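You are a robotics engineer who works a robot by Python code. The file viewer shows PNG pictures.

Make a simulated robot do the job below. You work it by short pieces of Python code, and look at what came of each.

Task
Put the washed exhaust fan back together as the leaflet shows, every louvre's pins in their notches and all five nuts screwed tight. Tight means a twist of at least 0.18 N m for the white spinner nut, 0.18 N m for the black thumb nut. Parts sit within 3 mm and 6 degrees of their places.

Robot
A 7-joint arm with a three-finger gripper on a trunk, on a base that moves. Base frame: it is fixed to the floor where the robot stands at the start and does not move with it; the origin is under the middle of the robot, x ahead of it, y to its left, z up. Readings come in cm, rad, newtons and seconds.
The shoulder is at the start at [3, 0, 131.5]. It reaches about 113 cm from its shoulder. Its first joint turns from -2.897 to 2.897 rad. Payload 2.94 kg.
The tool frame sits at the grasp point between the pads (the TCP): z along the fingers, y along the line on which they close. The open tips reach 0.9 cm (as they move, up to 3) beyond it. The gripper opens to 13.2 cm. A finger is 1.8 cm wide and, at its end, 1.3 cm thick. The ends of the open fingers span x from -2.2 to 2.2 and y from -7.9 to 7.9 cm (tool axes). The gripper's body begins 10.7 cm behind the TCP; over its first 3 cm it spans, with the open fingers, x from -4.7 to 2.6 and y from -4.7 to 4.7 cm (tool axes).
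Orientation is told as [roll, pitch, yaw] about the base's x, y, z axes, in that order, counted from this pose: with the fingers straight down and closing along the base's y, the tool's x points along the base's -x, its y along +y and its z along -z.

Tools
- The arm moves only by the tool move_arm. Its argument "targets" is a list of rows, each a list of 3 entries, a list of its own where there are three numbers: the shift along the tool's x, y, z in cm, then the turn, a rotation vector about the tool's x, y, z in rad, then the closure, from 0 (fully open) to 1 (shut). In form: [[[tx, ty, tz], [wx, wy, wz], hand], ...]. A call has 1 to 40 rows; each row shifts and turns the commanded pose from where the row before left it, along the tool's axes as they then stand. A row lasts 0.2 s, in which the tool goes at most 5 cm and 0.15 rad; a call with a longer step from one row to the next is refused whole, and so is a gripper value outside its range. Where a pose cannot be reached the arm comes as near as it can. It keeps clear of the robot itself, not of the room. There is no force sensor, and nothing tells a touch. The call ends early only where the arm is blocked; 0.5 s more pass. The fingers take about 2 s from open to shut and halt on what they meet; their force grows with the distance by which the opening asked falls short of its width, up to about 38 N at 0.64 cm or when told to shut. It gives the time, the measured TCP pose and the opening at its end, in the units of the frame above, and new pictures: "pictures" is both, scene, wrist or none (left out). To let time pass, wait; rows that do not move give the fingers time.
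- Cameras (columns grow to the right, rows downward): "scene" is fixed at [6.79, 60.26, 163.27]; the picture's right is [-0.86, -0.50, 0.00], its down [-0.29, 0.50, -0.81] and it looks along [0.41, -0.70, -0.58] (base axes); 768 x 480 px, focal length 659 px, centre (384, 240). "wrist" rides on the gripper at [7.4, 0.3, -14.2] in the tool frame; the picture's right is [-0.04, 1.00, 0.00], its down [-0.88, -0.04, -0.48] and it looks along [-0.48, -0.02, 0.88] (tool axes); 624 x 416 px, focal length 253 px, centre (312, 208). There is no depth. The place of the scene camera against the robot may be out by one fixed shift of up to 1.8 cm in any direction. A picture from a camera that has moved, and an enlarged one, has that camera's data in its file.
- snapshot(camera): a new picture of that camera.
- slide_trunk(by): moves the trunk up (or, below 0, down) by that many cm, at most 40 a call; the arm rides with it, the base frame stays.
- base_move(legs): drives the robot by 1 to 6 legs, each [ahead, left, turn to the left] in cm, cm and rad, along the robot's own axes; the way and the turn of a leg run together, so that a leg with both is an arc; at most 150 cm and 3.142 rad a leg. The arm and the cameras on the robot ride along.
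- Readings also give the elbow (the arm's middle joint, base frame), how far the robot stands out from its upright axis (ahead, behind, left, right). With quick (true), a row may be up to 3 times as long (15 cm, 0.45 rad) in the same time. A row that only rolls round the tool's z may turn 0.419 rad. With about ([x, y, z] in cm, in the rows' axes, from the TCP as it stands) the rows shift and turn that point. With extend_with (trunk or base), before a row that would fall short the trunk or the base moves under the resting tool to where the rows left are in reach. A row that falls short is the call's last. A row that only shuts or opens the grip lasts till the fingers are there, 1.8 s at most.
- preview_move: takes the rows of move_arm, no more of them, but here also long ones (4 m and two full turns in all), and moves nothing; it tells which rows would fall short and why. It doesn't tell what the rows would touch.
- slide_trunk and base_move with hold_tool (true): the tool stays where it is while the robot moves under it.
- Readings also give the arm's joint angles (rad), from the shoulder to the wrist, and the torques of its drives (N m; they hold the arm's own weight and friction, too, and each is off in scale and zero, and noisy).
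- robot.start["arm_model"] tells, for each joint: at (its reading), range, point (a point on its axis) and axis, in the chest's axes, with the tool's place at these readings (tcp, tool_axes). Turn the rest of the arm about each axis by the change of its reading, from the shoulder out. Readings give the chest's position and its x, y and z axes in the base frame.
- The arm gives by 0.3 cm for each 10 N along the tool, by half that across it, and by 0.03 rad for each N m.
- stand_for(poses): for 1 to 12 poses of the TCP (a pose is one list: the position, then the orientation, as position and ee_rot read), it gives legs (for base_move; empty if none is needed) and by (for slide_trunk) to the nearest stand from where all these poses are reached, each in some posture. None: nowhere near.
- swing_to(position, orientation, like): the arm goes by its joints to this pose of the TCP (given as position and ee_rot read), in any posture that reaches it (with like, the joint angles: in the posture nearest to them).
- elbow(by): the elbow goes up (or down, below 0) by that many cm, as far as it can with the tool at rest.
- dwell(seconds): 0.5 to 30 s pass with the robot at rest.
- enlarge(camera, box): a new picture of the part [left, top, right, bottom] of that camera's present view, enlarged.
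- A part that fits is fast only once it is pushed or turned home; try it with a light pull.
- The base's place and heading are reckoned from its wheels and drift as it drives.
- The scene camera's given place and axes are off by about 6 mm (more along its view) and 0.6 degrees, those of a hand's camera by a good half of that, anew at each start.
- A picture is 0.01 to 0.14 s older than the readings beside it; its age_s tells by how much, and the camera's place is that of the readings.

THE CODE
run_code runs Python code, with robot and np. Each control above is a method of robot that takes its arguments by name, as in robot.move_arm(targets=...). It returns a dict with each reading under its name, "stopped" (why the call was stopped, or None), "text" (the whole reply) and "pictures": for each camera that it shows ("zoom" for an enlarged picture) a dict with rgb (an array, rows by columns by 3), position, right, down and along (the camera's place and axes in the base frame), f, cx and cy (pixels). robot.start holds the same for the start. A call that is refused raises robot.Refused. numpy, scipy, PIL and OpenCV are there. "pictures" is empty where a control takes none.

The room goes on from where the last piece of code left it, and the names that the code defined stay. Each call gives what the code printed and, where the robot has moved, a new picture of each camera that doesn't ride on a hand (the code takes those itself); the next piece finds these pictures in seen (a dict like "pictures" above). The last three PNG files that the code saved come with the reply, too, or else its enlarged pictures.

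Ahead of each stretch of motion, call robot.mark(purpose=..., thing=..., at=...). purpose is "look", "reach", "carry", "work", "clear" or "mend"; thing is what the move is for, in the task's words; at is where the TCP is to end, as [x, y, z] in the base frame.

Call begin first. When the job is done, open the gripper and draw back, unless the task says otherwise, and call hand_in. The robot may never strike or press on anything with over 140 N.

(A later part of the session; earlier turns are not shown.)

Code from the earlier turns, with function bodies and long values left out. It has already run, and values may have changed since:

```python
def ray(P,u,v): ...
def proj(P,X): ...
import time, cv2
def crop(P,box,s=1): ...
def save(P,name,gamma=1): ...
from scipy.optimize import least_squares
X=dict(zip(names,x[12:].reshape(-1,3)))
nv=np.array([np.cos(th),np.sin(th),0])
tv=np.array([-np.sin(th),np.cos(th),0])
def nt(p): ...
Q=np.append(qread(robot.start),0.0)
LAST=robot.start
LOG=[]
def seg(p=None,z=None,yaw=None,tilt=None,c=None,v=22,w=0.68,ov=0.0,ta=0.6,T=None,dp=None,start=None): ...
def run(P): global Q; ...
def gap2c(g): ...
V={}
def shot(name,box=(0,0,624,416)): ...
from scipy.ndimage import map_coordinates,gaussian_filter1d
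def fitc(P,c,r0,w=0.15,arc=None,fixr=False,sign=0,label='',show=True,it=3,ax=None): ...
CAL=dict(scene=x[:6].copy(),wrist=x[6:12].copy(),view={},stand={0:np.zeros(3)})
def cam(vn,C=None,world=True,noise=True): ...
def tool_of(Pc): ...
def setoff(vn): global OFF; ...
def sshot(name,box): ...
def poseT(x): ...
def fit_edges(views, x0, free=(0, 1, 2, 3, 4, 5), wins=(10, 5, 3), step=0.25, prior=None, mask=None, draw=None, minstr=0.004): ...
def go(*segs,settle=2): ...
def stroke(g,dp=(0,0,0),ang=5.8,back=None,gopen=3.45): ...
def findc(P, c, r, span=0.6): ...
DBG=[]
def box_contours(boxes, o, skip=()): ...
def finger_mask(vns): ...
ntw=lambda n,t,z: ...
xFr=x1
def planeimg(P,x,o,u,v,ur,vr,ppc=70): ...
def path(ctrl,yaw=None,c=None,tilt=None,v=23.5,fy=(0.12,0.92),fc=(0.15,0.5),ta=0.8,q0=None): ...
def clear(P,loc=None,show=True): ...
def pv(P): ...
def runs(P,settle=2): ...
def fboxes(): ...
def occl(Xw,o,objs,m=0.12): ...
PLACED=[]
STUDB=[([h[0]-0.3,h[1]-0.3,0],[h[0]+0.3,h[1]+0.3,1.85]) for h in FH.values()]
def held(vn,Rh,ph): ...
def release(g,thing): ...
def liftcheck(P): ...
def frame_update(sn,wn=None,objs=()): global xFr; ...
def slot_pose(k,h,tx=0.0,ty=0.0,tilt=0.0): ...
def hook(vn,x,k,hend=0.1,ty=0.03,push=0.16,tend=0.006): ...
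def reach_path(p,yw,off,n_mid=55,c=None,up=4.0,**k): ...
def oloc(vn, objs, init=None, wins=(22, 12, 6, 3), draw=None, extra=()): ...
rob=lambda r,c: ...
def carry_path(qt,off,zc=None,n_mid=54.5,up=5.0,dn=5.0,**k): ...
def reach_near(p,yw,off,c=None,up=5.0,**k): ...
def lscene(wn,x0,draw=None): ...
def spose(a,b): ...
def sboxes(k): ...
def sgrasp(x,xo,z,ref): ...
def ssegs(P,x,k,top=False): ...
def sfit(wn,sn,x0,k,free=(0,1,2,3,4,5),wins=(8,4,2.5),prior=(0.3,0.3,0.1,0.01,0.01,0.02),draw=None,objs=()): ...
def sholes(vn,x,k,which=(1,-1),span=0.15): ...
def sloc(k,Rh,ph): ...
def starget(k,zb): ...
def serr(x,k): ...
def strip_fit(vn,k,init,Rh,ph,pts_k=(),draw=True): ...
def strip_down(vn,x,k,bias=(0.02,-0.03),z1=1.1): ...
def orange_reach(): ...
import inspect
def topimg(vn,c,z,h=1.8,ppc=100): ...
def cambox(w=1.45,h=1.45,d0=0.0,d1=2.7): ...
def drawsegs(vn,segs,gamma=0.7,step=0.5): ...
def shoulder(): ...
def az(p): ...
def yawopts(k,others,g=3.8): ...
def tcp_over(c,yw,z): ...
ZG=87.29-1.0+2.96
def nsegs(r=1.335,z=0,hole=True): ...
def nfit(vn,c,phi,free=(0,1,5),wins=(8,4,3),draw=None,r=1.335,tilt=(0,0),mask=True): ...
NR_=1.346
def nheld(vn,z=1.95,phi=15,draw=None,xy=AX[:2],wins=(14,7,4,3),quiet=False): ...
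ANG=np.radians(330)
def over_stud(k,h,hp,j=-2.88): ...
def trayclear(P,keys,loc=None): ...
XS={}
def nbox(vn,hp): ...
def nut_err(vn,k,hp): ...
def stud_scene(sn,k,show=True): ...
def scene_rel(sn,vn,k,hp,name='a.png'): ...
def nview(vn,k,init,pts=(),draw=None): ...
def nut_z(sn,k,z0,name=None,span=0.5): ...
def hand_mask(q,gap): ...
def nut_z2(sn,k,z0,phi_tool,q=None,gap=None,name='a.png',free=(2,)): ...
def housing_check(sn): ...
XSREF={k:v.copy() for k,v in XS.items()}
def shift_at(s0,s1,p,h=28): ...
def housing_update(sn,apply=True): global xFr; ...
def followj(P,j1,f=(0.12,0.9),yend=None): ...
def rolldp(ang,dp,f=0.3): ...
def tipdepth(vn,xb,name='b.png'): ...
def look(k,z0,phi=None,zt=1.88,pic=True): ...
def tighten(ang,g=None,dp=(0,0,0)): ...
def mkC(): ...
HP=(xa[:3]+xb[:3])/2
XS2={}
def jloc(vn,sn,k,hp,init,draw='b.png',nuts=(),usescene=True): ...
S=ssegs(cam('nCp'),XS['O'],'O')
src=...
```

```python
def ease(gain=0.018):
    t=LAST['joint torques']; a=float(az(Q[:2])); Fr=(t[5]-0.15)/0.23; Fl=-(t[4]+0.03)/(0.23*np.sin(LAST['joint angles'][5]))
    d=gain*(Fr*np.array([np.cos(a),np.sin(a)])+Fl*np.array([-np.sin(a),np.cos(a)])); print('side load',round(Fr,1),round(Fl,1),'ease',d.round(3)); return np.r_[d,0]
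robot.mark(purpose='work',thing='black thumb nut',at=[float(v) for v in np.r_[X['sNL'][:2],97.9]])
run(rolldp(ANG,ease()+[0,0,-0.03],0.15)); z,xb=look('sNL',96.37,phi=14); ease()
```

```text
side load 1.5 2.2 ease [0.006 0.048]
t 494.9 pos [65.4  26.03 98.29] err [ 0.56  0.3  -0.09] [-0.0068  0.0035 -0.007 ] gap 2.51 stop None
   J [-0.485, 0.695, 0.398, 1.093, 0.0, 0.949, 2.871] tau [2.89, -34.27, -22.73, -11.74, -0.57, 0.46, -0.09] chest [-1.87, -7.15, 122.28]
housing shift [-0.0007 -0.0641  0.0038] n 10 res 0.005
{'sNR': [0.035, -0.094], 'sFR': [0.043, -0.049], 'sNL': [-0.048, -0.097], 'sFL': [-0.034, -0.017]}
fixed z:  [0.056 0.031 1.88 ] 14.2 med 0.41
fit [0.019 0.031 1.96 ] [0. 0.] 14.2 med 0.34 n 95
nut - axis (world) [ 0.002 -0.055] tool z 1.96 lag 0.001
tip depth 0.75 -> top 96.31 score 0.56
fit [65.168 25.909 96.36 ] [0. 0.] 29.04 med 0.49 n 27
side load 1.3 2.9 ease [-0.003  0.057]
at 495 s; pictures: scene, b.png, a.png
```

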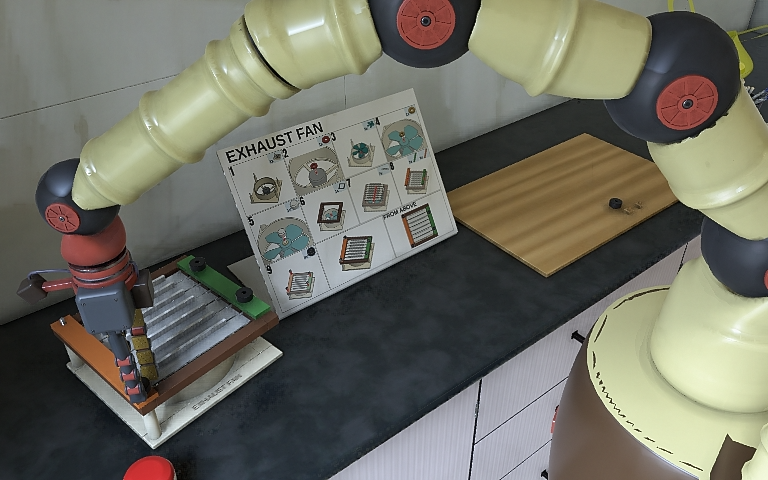

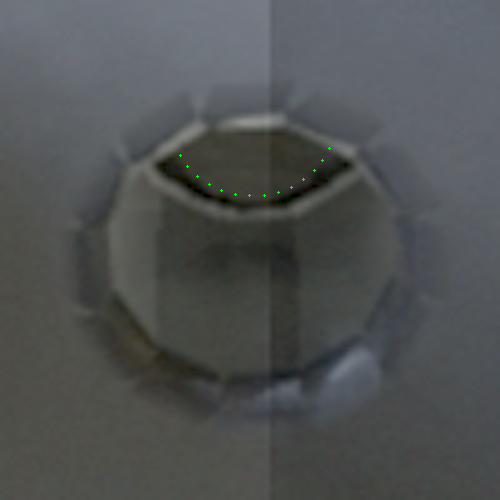

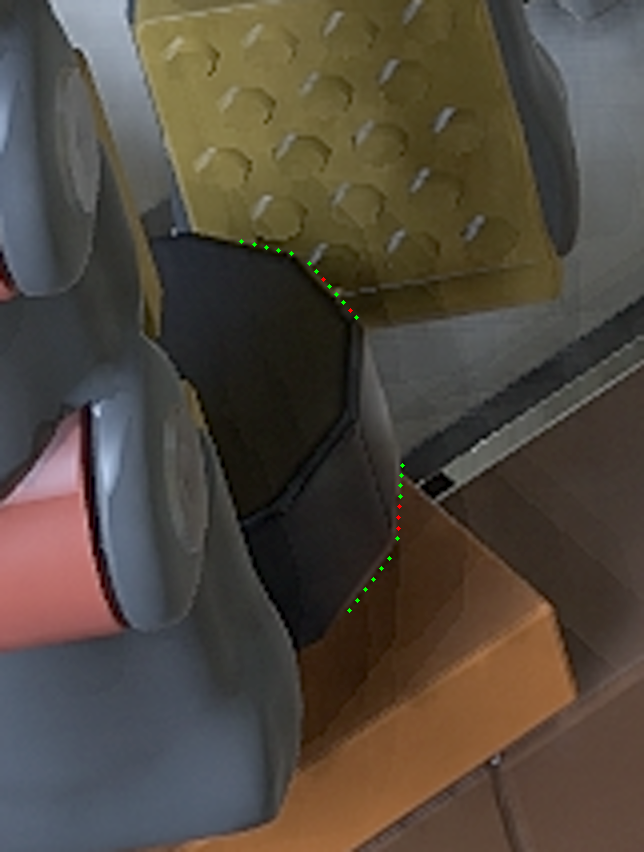

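```python
def next_back(xb,lim=-2.93):
    ph=np.degrees(xb[5])%30; j=LAST['joint angles'][6]
    b=np.radians(360+15-ph)
    while j-b<lim: b-=np.radians(30)
    return b,j-b
def run_down(k,n,z,xb):
    for i in range(n):
        b,j=next_back(xb); a=min(ANG+0.07,2.92-j); d=ease(0.012); d[2]=np.clip(-(xb[2]-1.9)*0.5-0.07,-0.12,-0.02)
        if i==0 and z>96.3: d[2]=-0.03
        stroke(2.36,dp=d,ang=a,back=b,gopen=3.4); z1,xb=look(k,z-0.09); print('==== turned',round(np.degrees(a)),'drop',round(z-z1,3)); 
        ok=0.03<z-z1<0.15 and not LAST['stopped']; z=z1
        if not ok: print('check!'); break
    return z,xb
z,xb=run_down('sNL',3,z,xb)
```

```text
side load 1.3 2.9 ease [-0.002  0.038]
t 503.8 pos [65.33 26.03 98.17] err [ 0.5   0.26 -0.18] [-0.0101  0.0047 -0.014 ] gap 2.51 stop None
   J [-0.485, 0.698, 0.398, 1.093, -0.003, 0.953, 2.929] tau [2.39, -39.03, -26.83, -15.08, -0.45, -0.46, -0.12] chest [-1.76, -7.19, 122.18]
housing shift [-0.0003 -0.0643  0.0038] n 10 res 0.005
{'sNR': [0.035, -0.095], 'sFR': [0.044, -0.049], 'sNL': [-0.048, -0.097], 'sFL': [-0.034, -0.017]}
fixed z:  [0.078 0.065 1.88 ] 14.0 med 0.28
fit [0.072 0.065 1.891] [0. 0.] 14.14 med 0.28 n 95
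nut - axis (world) [ 0.062 -0.046] tool z 1.891 lag -0.008
tip depth 0.64 -> top 96.2 score 0.75
fit [65.168 25.908 96.278] [0. 0.] 26.29 med 0.24 n 28
==== turned 334 drop 0.082
side load -2.7 2.2 ease [-0.041  0.009]
t 512.4 pos [65.26 26.07 97.94] err [ 0.47  0.29 -0.35] [-0.0028  0.0083 -0.0041] gap 2.51 stop None
   J [-0.483, 0.698, 0.4, 1.091, 0.003, 0.951, 2.906] tau [2.37, -39.07, -27.0, -14.46, -0.25, -0.7, -0.1] chest [-1.76, -7.23, 122.18]
housing shift [-0.0006 -0.0646  0.0038] n 10 res 0.005
{'sNR': [0.035, -0.095], 'sFR': [0.043, -0.049], 'sNL': [-0.048, -0.097], 'sFL': [-0.034, -0.018]}
fixed z:  [0.135 0.026 1.88 ] 15.2 med 0.32
fit [0.137 0.025 1.874] [0. 0.] 15.33 med 0.26 n 95
nut - axis (world) [0.085 0.027] tool z 1.874 lag 0.004
tip depth 0.54 -> top 96.1 score 0.97
fit [65.168 25.908 96.178] [0. 0.] 25.61 med 0.51 n 28
==== turned 330 drop 0.1
side load -3.7 1.2 ease [-0.046 -0.008]
t 521.0 pos [65.4  26.03 97.95] err [ 0.65  0.26 -0.28] [-0.001   0.0031 -0.013 ] gap 2.51 stop None
   J [-0.483, 0.691, 0.405, 1.098, 0.005, 0.939, 2.925] tau [0.17, -37.92, -24.11, -11.77, 0.15, 1.26, -0.01] chest [-1.52, -6.97, 122.18]
housing shift [-0.0019 -0.0647  0.0039] n 10 res 0.005
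{'sNR': [0.034, -0.095], 'sFR': [0.043, -0.049], 'sNL': [-0.051, -0.098], 'sFL': [-0.036, -0.017]}
fixed z:  [ 0.007 -0.009  1.88 ] 7.4 med 0.3
fit [-0.001 -0.009  1.897] [0. 0.] 7.5 med 0.29 n 95
nut - axis (world) [-0.042 -0.037] tool z 1.897 lag -0.001
tip depth 0.44 -> top 96.0 score 1.14
fit [65.166 25.907 96.095] [0. 0.] 32.65 med 0.52 n 27
==== turned 330 drop 0.083
at 521 s; pictures: scene, b.png, a.png
```

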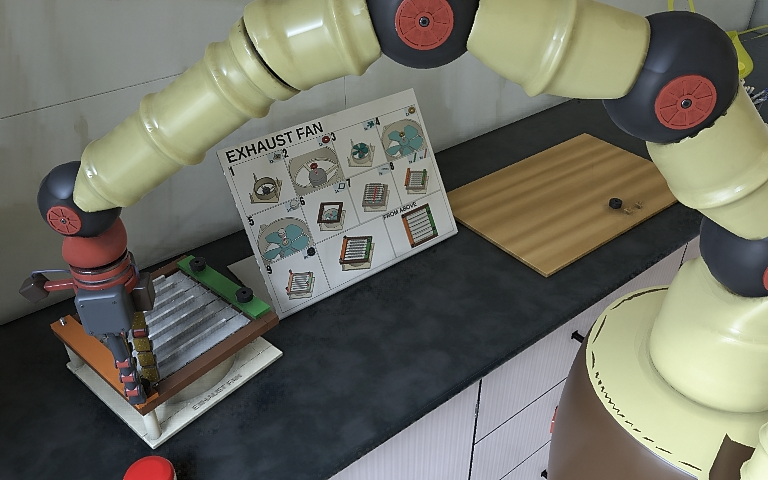

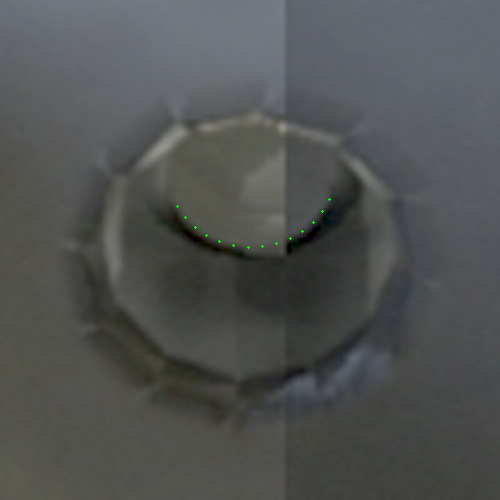

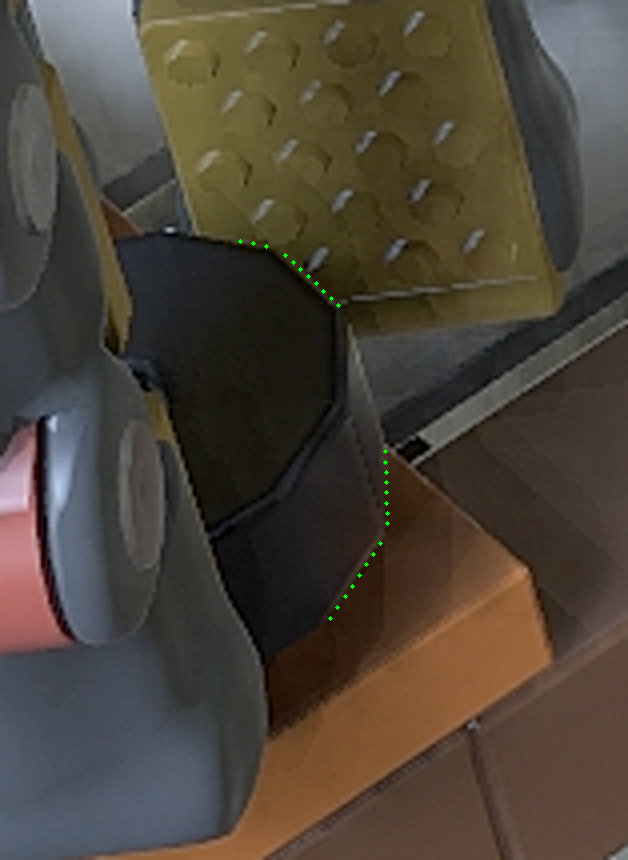

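```python
b,j=next_back(xb); d=ease(0.008); d[2]=-0.05; print(np.degrees(b),j)
stroke(2.36,dp=d,ang=np.radians(212),back=b,gopen=3.4); z,xb=look('sNL',96.04); ease()
```

```text
side load 4.8 -1.0 ease [0.038 0.011]
307.50169773011186 -2.441917080862826
t 528.8 pos [65.29 25.98 97.98] err [ 0.5  0.2 -0.2] [-0.0061  0.0013 -0.0059] gap 2.51 stop None
   J [-0.485, 0.695, 0.403, 1.093, -0.002, 0.946, 1.26] tau [0.93, -37.32, -25.13, -13.7, 0.18, -0.83, -0.2] chest [-1.82, -7.13, 122.23]
housing shift [-0.0153 -0.0556  0.0043] n 8 res 0.006
{'sNR': [0.024, -0.089], 'sFR': [0.034, -0.039], 'sNL': [-0.068, -0.092], 'sFL': [-0.052, -0.003]}
fixed z:  [0.099 0.055 1.88 ] 5.8 med 0.42
fit [0.062 0.051 1.96 ] [0. 0.] 6.16 med 0.23 n 95
nut - axis (world) [0.038 0.049] tool z 1.96 lag -0.0009
tip depth 0.4 -> top 95.96 score 1.46
fit [65.148 25.913 96.066] [0. 0.] 129.49 med 0.5 n 58
side load -4.3 -1.1 ease [-0.059 -0.054]
at 529 s; pictures: scene, b.png, a.png
```

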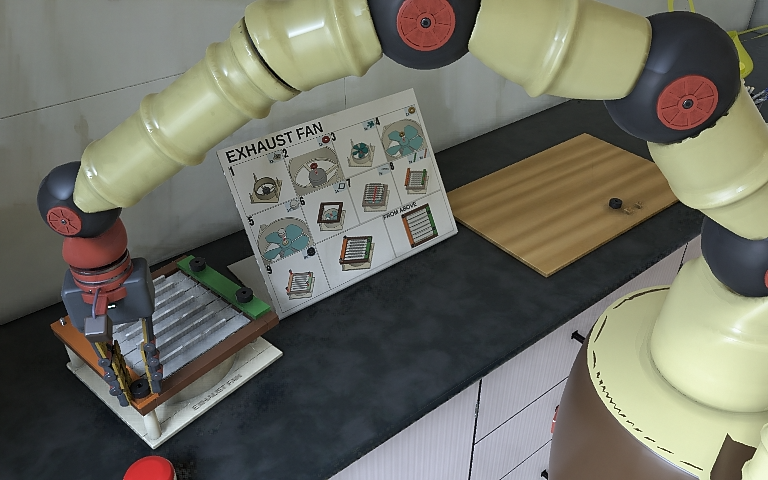

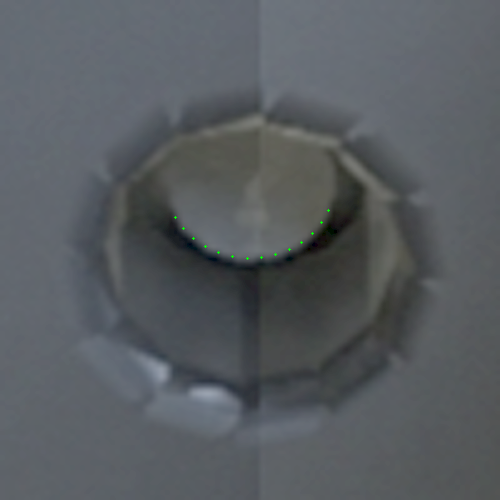

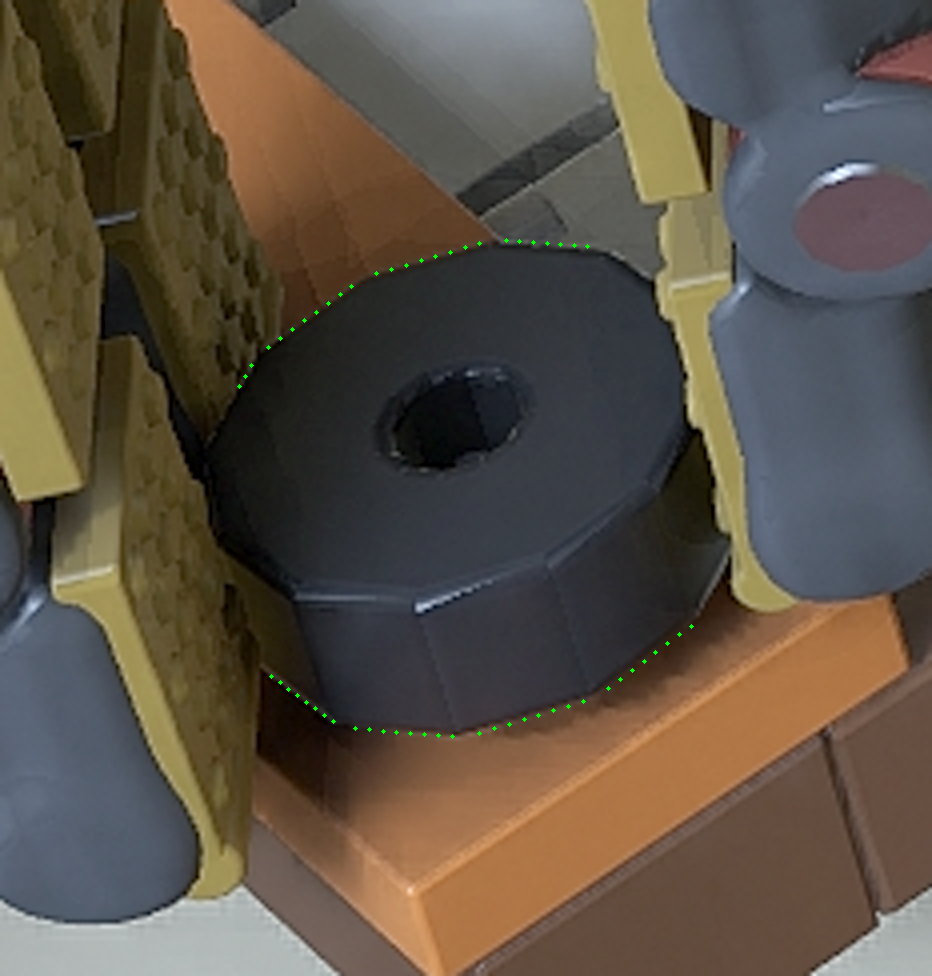

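```python
tighten(0.14,1.85,dp=(-0.05,-0.04,0)); z,xb=look('sNL',96.04)
```

```text
t 530.0 pos [65.26 26.03 97.97] err [ 0.52  0.29 -0.21] [-0.0074  0.0032  0.0011] gap 2.51 stop None
   J [-0.485, 0.695, 0.403, 1.093, -0.002, 0.946, 1.393] tau [2.88, -36.48, -25.14, -13.81, -0.17, -0.44, 0.19] chest [-1.83, -7.08, 122.23]
housing shift [-0.015  -0.0554  0.0043] n 8 res 0.006
{'sNR': [0.025, -0.089], 'sFR': [0.034, -0.038], 'sNL': [-0.068, -0.092], 'sFL': [-0.052, -0.003]}
fixed z:  [0.048 0.048 1.88 ] 2.9 med 0.48
fit [0.01  0.045 1.964] [0. 0.] 32.27 med 0.24 n 95
nut - axis (world) [ 0.071 -0.002] tool z 1.964 lag 0.0061
tip depth 0.4 -> top 95.96 score 1.41
fit [65.148 25.914 96.07 ] [0. 0.] 95.35 med 0.49 n 51
at 530 s; pictures: scene, b.png, a.png
```

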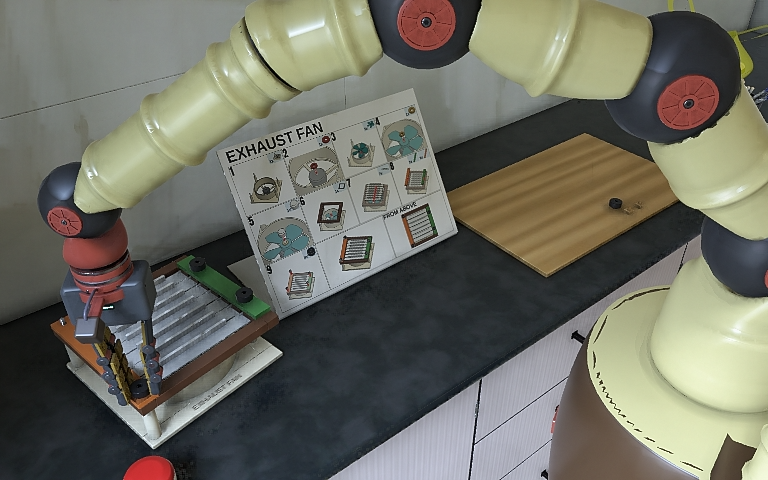

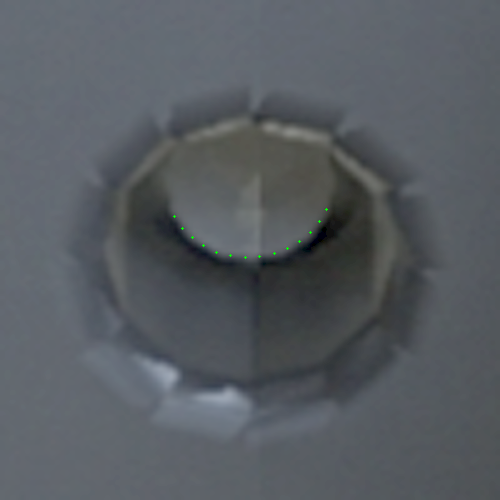

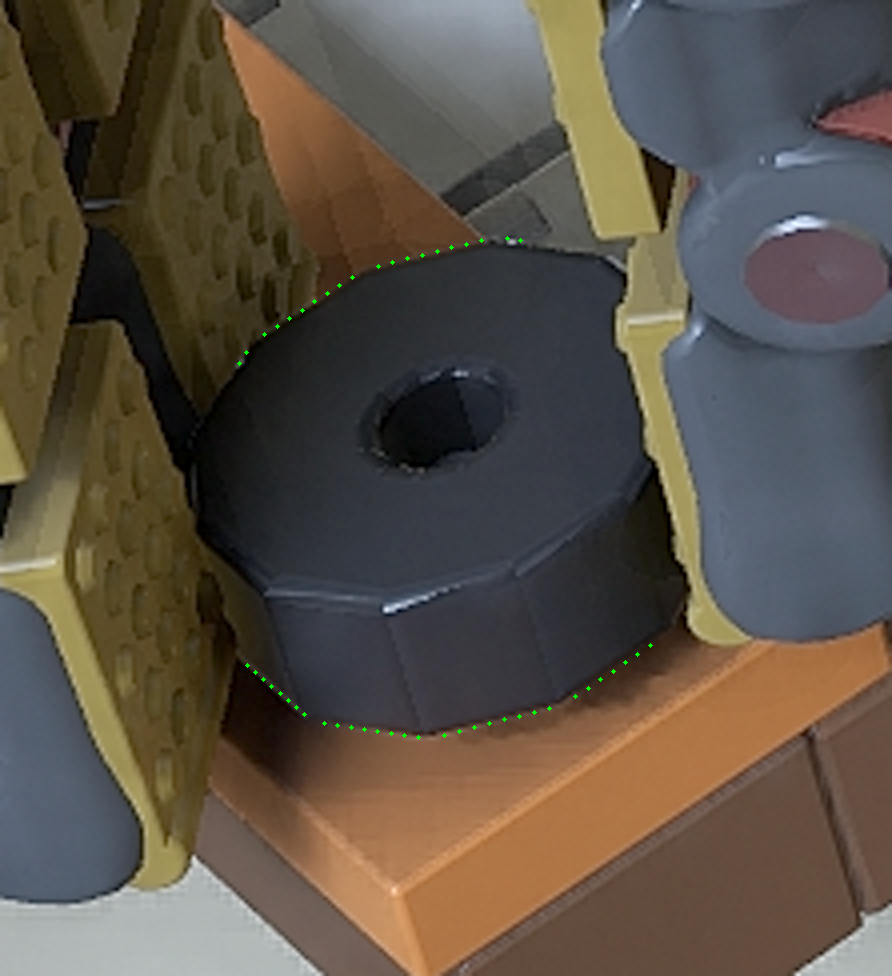

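```python
tighten(0.06); z,xb=look('sNL',96.04)
```

```text
t 530.5 pos [65.27 25.95 97.89] err [ 0.53  0.21 -0.29] [-0.0049  0.005   0.0001] gap 2.51 stop None
   J [-0.483, 0.695, 0.403, 1.094, 0.002, 0.948, 1.45] tau [3.59, -37.22, -24.46, -12.84, -0.3, 0.18, 0.31] chest [-1.64, -7.06, 122.18]
housing shift [-0.0142 -0.0542  0.0043] n 9 res 0.006
{'sNR': [0.025, -0.088], 'sFR': [0.034, -0.037], 'sNL': [-0.067, -0.09], 'sFL': [-0.051, -0.002]}
fixed z:  [0.019 0.034 1.88 ] 29.9 med 0.48
fit [-0.048  0.024  2.009] [0. 0.] 0.52 med 0.5 n 93
nut - axis (world) [ 0.086 -0.066] tool z 2.009 lag 0.0071
tip depth 0.41 -> top 95.97 score 1.36
fit [65.149 25.915 96.073] [0. 0.] 123.67 med 0.48 n 47
at 530 s; pictures: scene, b.png, a.png
```

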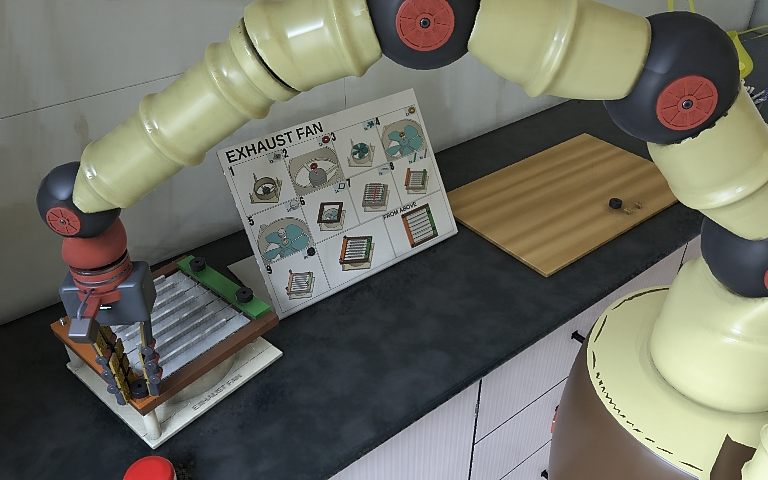

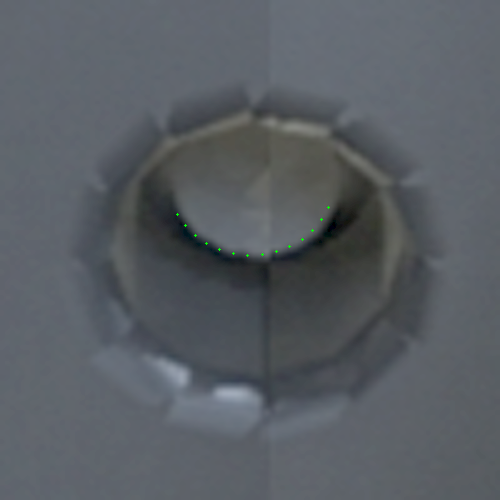

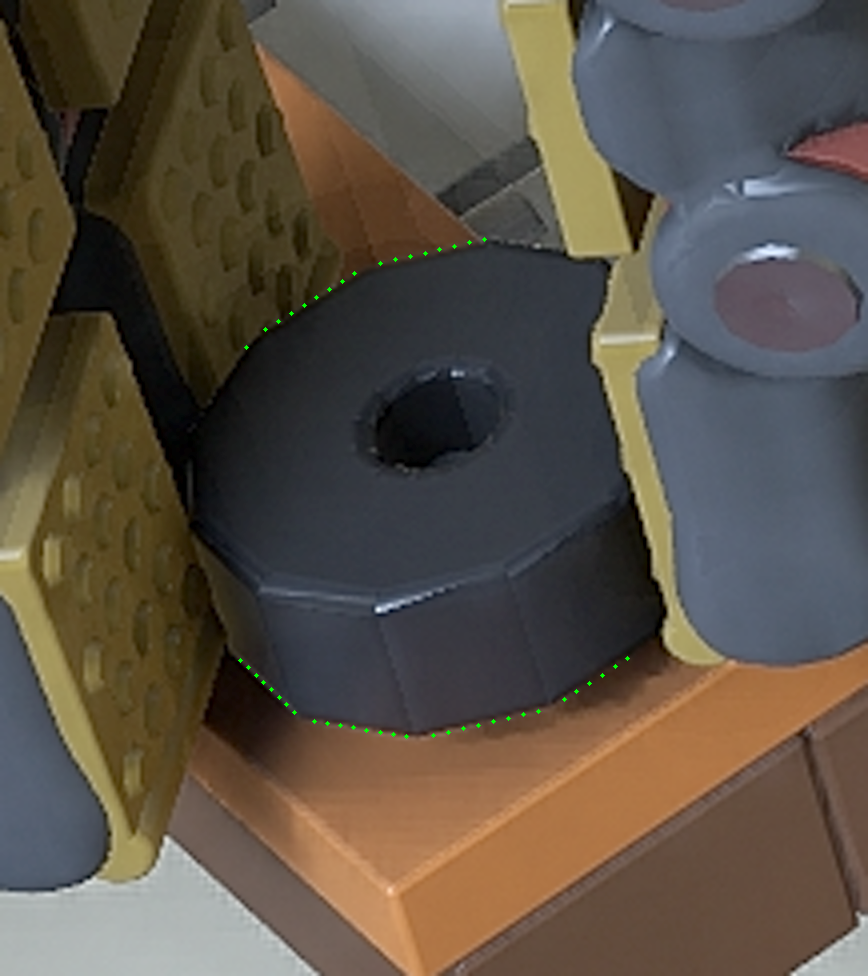

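```python
seenb=[]
for q,r in LOG:
    b=tuple(np.round(r['robot x, y, heading'][:2],0))
    if not seenb or np.hypot(b[0]-seenb[-1][0],b[1]-seenb[-1][1])>2: seenb.append(b)
print([(b,np.round(nt([*b,0])[:2],1).tolist()) for b in seenb]); print(CAL['stand'])
print({k:v for k,v in LAST.items() if 'stand' in k or 'out' in k})
qf=over_stud('sFL',-0.9,HP)
print(robot.stand_for(poses=[[[float(v) for v in qf[:3]],[0,0,0.0]],[[float(v) for v in qf[:3]+[0,0,5]],[0,0,3.0]]])['text'] if False else '')
for dt in(9,11,13,15):
    s=shoulder()+dt*tv[:2]; print(dt,np.linalg.norm(X['sFL'][:2]-s).round(1),np.linalg.norm(X['nutD'][:2]-s).round(1))
shot('wl'); P=cam('nCp'); 
# floor plan from the last hover picture
g=planeimg(P,np.array([0,0,0,0,0,np.arctan2(nv[1],nv[0])]),[0,0,0],[0,-1,0],[-1,0,0],(-130,50),(-40,80),6); 
for t_ in range(-40,131,20): cv2.putText(g,str(t_),(int((130-t_)*6),20),0,0.5,(255,0,0),1)
for n_ in range(-60,41,20): cv2.putText(g,str(n_),(2,int((40-n_)*6)),0,0.5,(255,0,0),1)
save(g,'a.png',0.7); save(cv2.resize(V['wl']['rgb'],None,fx=0.4,fy=0.4,interpolation=cv2.INTER_AREA),'b.png',0.7)
```

```text
[((np.float64(-0.0), np.float64(-0.0)), [0.0, 0.0]), ((np.float64(-9.0), np.float64(-26.0)), [0.9, -27.5]), ((np.float64(-5.0), np.float64(-17.0)), [1.4, -17.7]), ((np.float64(-2.0), np.float64(-8.0)), [1.0, -8.2])]
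{0: array([0., 0., 0.]), 1: array([-0.08058469, -0.26411762,  0.00005108]), 2: array([-0.16813067, -0.20321983,  0.00178025]), 3: array([-0.16813067,  0.04678017,  0.00178025])}
{"joints allow a turn about the tool's z of": [1.396, -4.363], 'stands out': [73.9, 29.5, 42.7, 27.0]}

9 84.5 70.3
11 83.3 71.9
13 82.2 73.5
15 81.1 75.1
at 530 s; pictures: a.png, b.png
```

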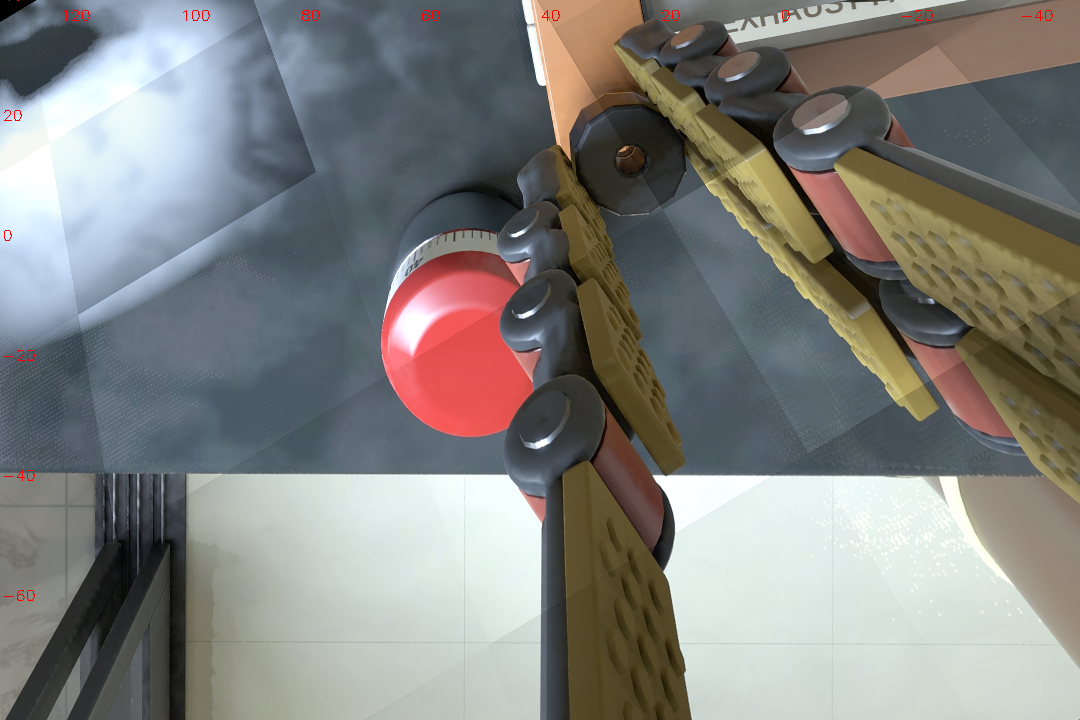

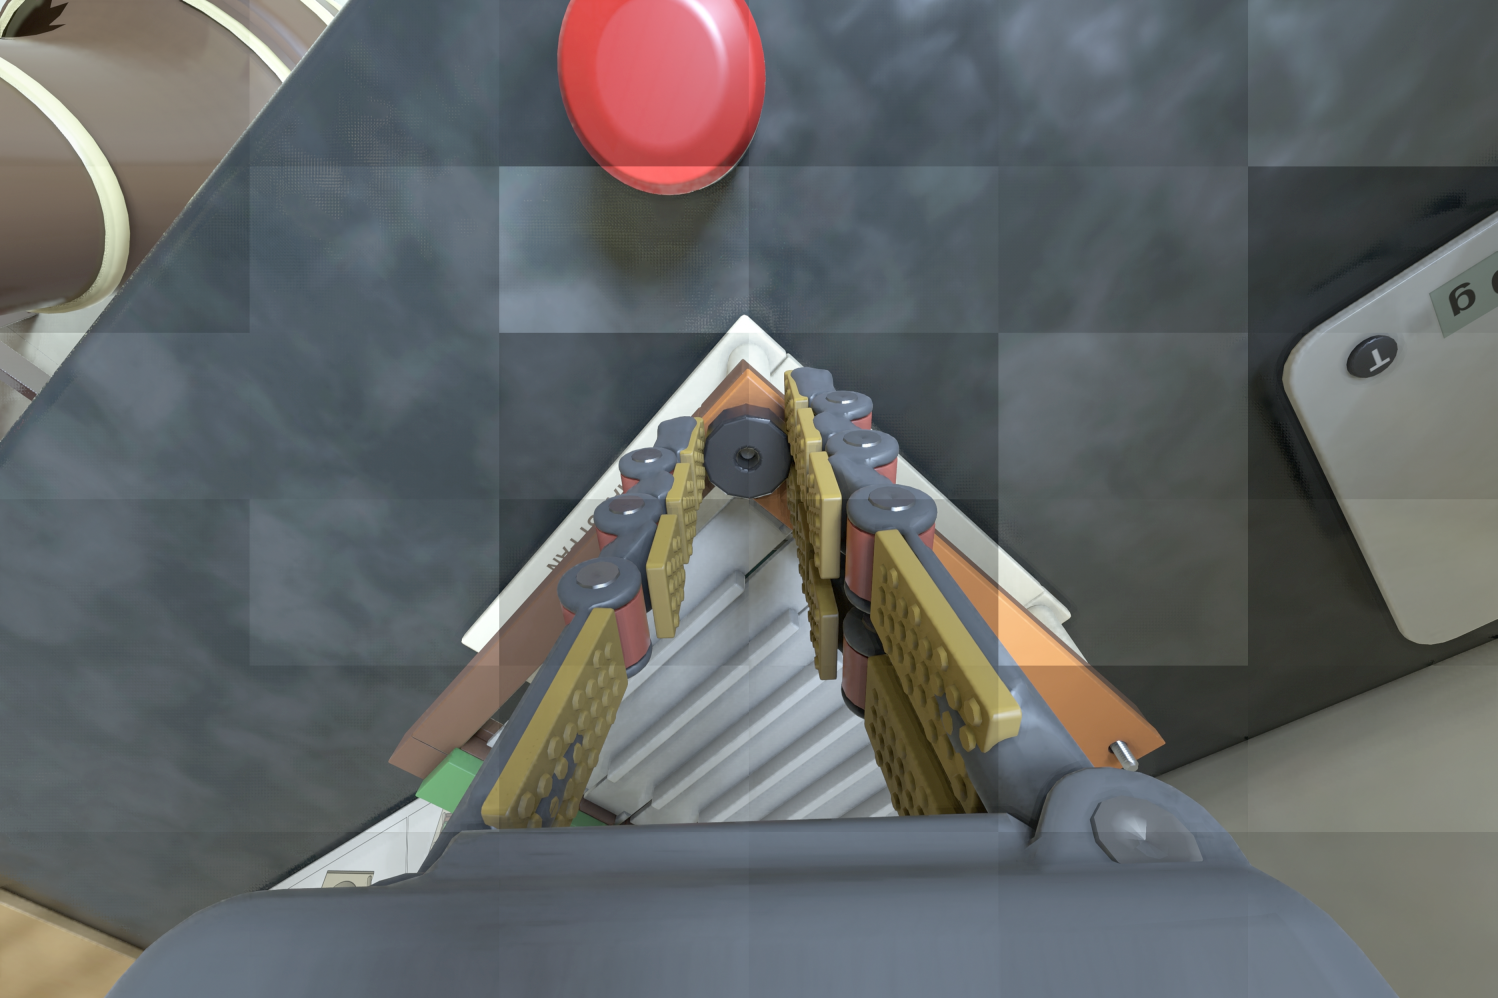

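```python
sshot('sb',[384,240,768,480]); save(cv2.resize(V['sb']['rgb'],None,fx=0.6,fy=0.6,interpolation=cv2.INTER_AREA),'a.png',0.7)
P=cam('sb')
def at_n(P,u,v,n): o,d=ray(P,u,v); return o+d*(n-o@nv)/(d@nv)
for u,v in[(578,337),(545,470),(556,412)]: print(np.round(nt(at_n(P,(u-384)*6,(v-240)*6,33)),1))
# views that show the base's front
ims=[]
for vn in['nAh','nCh','nBh','od','op']:
    ims.append(cv2.resize(V[vn]['rgb'],(749,499),interpolation=cv2.INTER_AREA))
save(np.vstack([np.hstack(ims[:2]),np.hstack(ims[2:4])]),'b.png',0.7)
```

```text
[ 33.  -25.   75.3]
[ 33.  -23.8  35.8]
[ 33.  -23.1  55.6]
at 530 s; pictures: a.png, b.png
```

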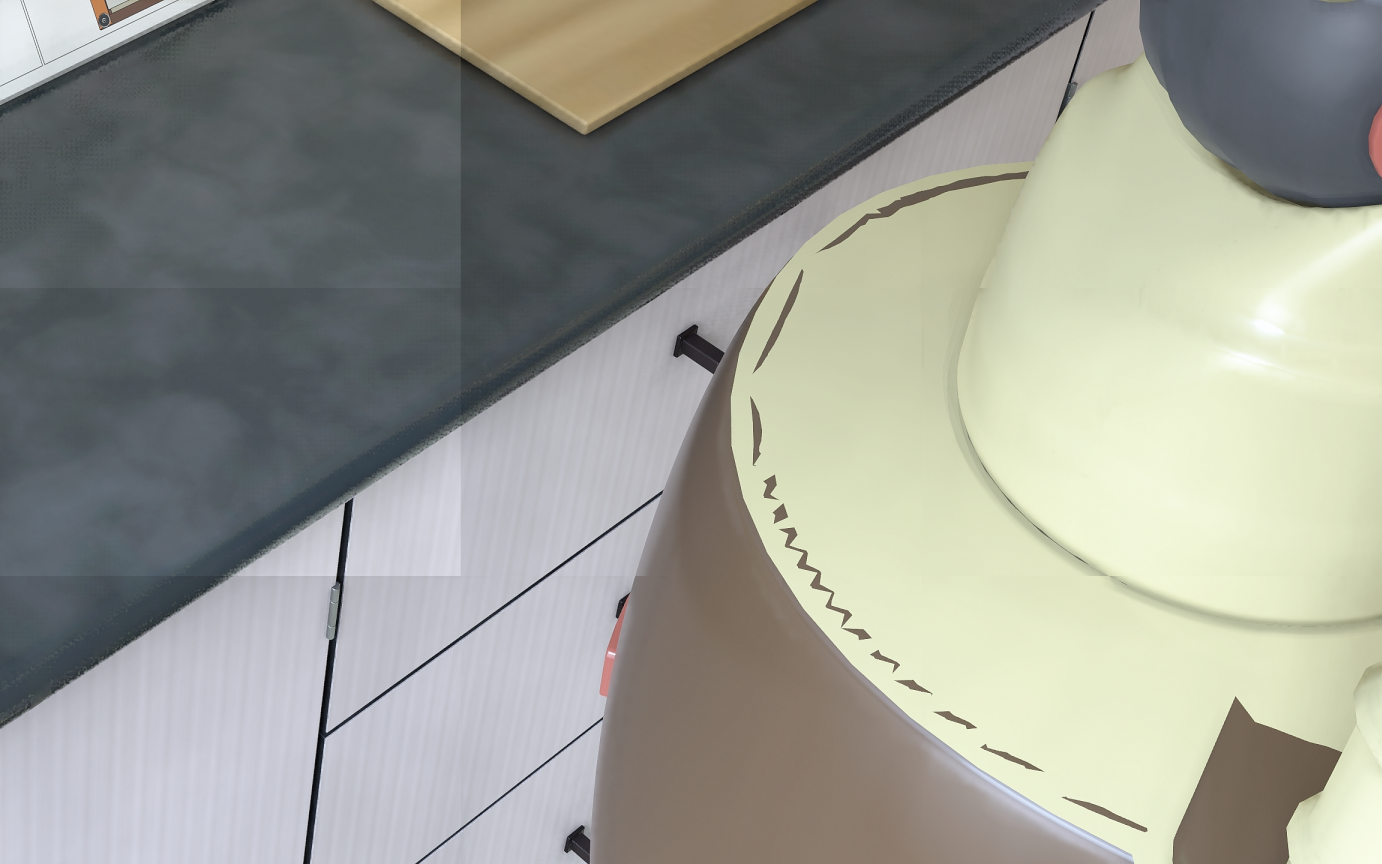

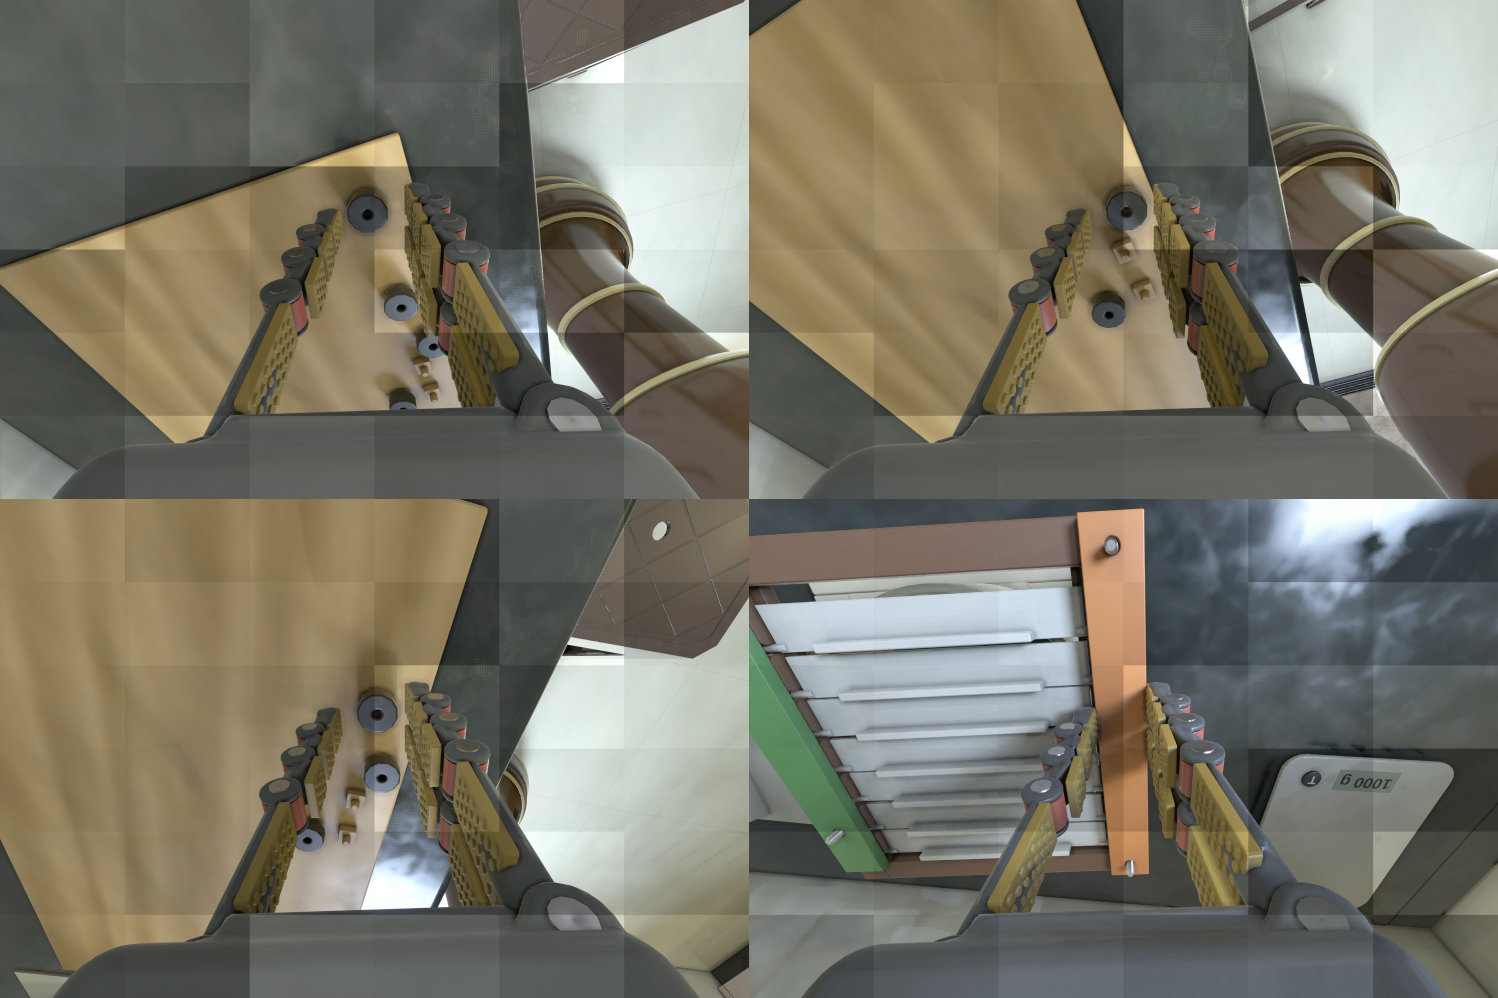

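```python
OT=np.array([0.1,0.45,0.2,-0.001,0.002,-0.005])
ywD=np.radians(-36.3); pD=tcp_over(X['nutD'],ywD,ZG+2.0); pe=pD-OT[:3]
Qs=Q.copy(); Q[6]=gap2c(3.8)
def mkD():
    q=Q[:3].copy()
    C=[q+[0,0,2.5],q+[0,0,4.3],ntw(50.5,25,101.5),ntw(49,-12,99),pe+ntw(0.3,12,4.6),pe+[0,0,3.6],pe]
    return path(C,yaw=ywD-OT[5],tilt=-OT[3:5],c=gap2c(3.7))
PB=mkD(); clear(PB); liftcheck(PB); print((az(PB[:,:2])-PB[:,5]).round(2)); trayclear(PB,['nNR','nutD','red','brass']); Q[:]=Qs; pv(PB)
```

```text
27 rows; leaflet 13.19 studs {'sFL': 17.74, 'sNL': 0.0, 'sFR': 17.86, 'sNR': 6.54}
[[51.2, 47.2, 98.4, -55.8], [51.1, 45.1, 101.7, -55.8], [50.8, 36.2, 101.9, -55.4], [50.5, 27.0, 101.5, -53.5], [50.2, 17.8, 101.0, -51.3], [49.8, 8.7, 100.4, -49.2], [49.5, -0.5, 99.7, -47.0], [49.1, -9.6, 99.0, -44.9], [48.7, -18.8, 98.1, -42.7], [48.3, -27.9, 97.2, -40.6], [48.0, -37.0, 96.2, -38.4], [47.6, -46.2, 95.2, -36.5], [47.4, -52.9, 92.6, -36.0], [47.4, -53.3, 91.0, -36.0]]
at + 1.5 lateral 0.06 yaw 0.0
at + 3 lateral 1.73 yaw 0.0
[ 1.46  1.46  1.44  1.39  1.34  1.27  1.19  1.11  1.02  0.92  0.82  0.71  0.59  0.47  0.36  0.24  0.12  0.01 -0.1  -0.2  -0.29 -0.38 -0.46 -0.52 -0.55 -0.55
 -0.55]
nNR 5.4; nutD 0.8; red 1.15; brass 1.17; 
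every row is in reach
at 530 s; pictures: scene
```

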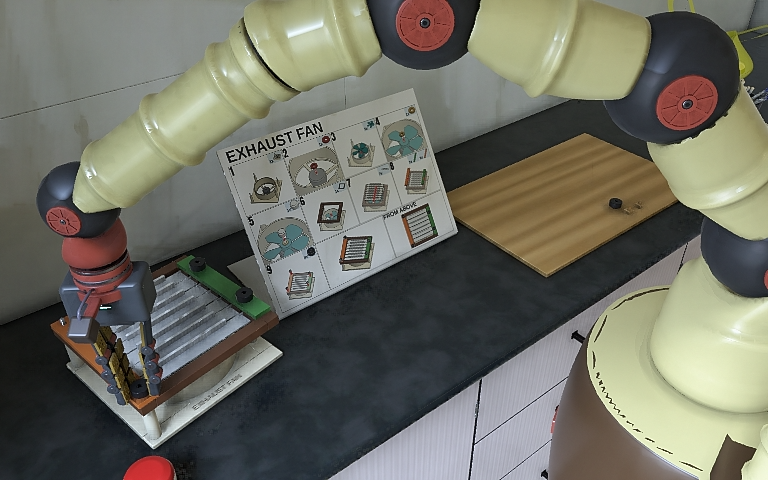

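```python
release(3.8,'black thumb nut')
robot.mark(purpose='reach',thing='black thumb nut',at=[float(v) for v in tcp_over(X['nutD'],ywD,ZG)])
runs(mkD())
shot('nDh'); sshot('s15',[30,235,286,420]); save(V['s15'],'c.png'); housing_update('s15')
CAL['view']['nDh']=CAL['view']['nCh'].copy(); P=cam('nDh'); DBG.clear()
c=findc(P,X['nutD'],0.325,0.7); c,r_,e=fitc(P,c,0.325,0.06); print('hole',(c-X['nutD']).round(3),r_); DBG.clear()
x=nfit('nDh',c,np.radians(8.6),r=NR_); x2=nfit('nDh',c,np.radians(8.6),free=(0,1,2,5),r=NR_); save(crop(V['nDh'],[1300,400,2500,1600]),'a.png',0.7)
pt,Rt=tool_of(P)
for k in('red','brass'): print(k,(Rt.T@(X[k]+c-X['nutD']-pt)).round(2))
```

```text
t 531.4 pos [65.21 25.87 97.87] err [ 0.47  0.13 -0.31] [-0.0068  0.0062 -0.0099] gap 3.81 stop None
   J [-0.483, 0.695, 0.403, 1.093, 0.0, 0.949, 1.459] tau [1.15, -35.96, -25.44, -13.46, -0.05, 0.06, -0.02] chest [-1.66, -7.01, 122.27]
t 537.9 pos [ 24.83 -66.16  91.54] err [-0.34  0.62  0.49] [-0.0034  0.0038 -0.0144] gap 3.81 stop None
   J [1.171, 0.536, 0.572, 1.342, -0.005, 0.682, -0.532] tau [0.84, -31.26, -22.89, -11.23, 0.05, 0.15, -0.07] chest [-2.05, -7.97, 122.12]
housing shift [-0.0148 -0.0541  0.0042] n 11 res 0.006
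{'sNR': [0.024, -0.087], 'sFR': [0.033, -0.038], 'sNL': [-0.067, -0.09], 'sFL': [-0.051, -0.003]}
hole [-0.221 -0.022  0.   ] 0.3267131261828833
fit [ 24.977 -66.305  87.3  ] [0. 0.] 8.85 med 0.26 n 120
in tool [-0.124  0.168  4.022] flat angle to tool y -0.6
fit [ 24.991 -66.316  87.254] [0. 0.] 8.84 med 0.24 n 120
in tool [-0.142  0.168  4.069] flat angle to tool y -0.5
red [ 2.83 -0.99  4.37]
brass [ 1.8  -4.64  4.38]
at 538 s; pictures: scene, c.png, a.png
```

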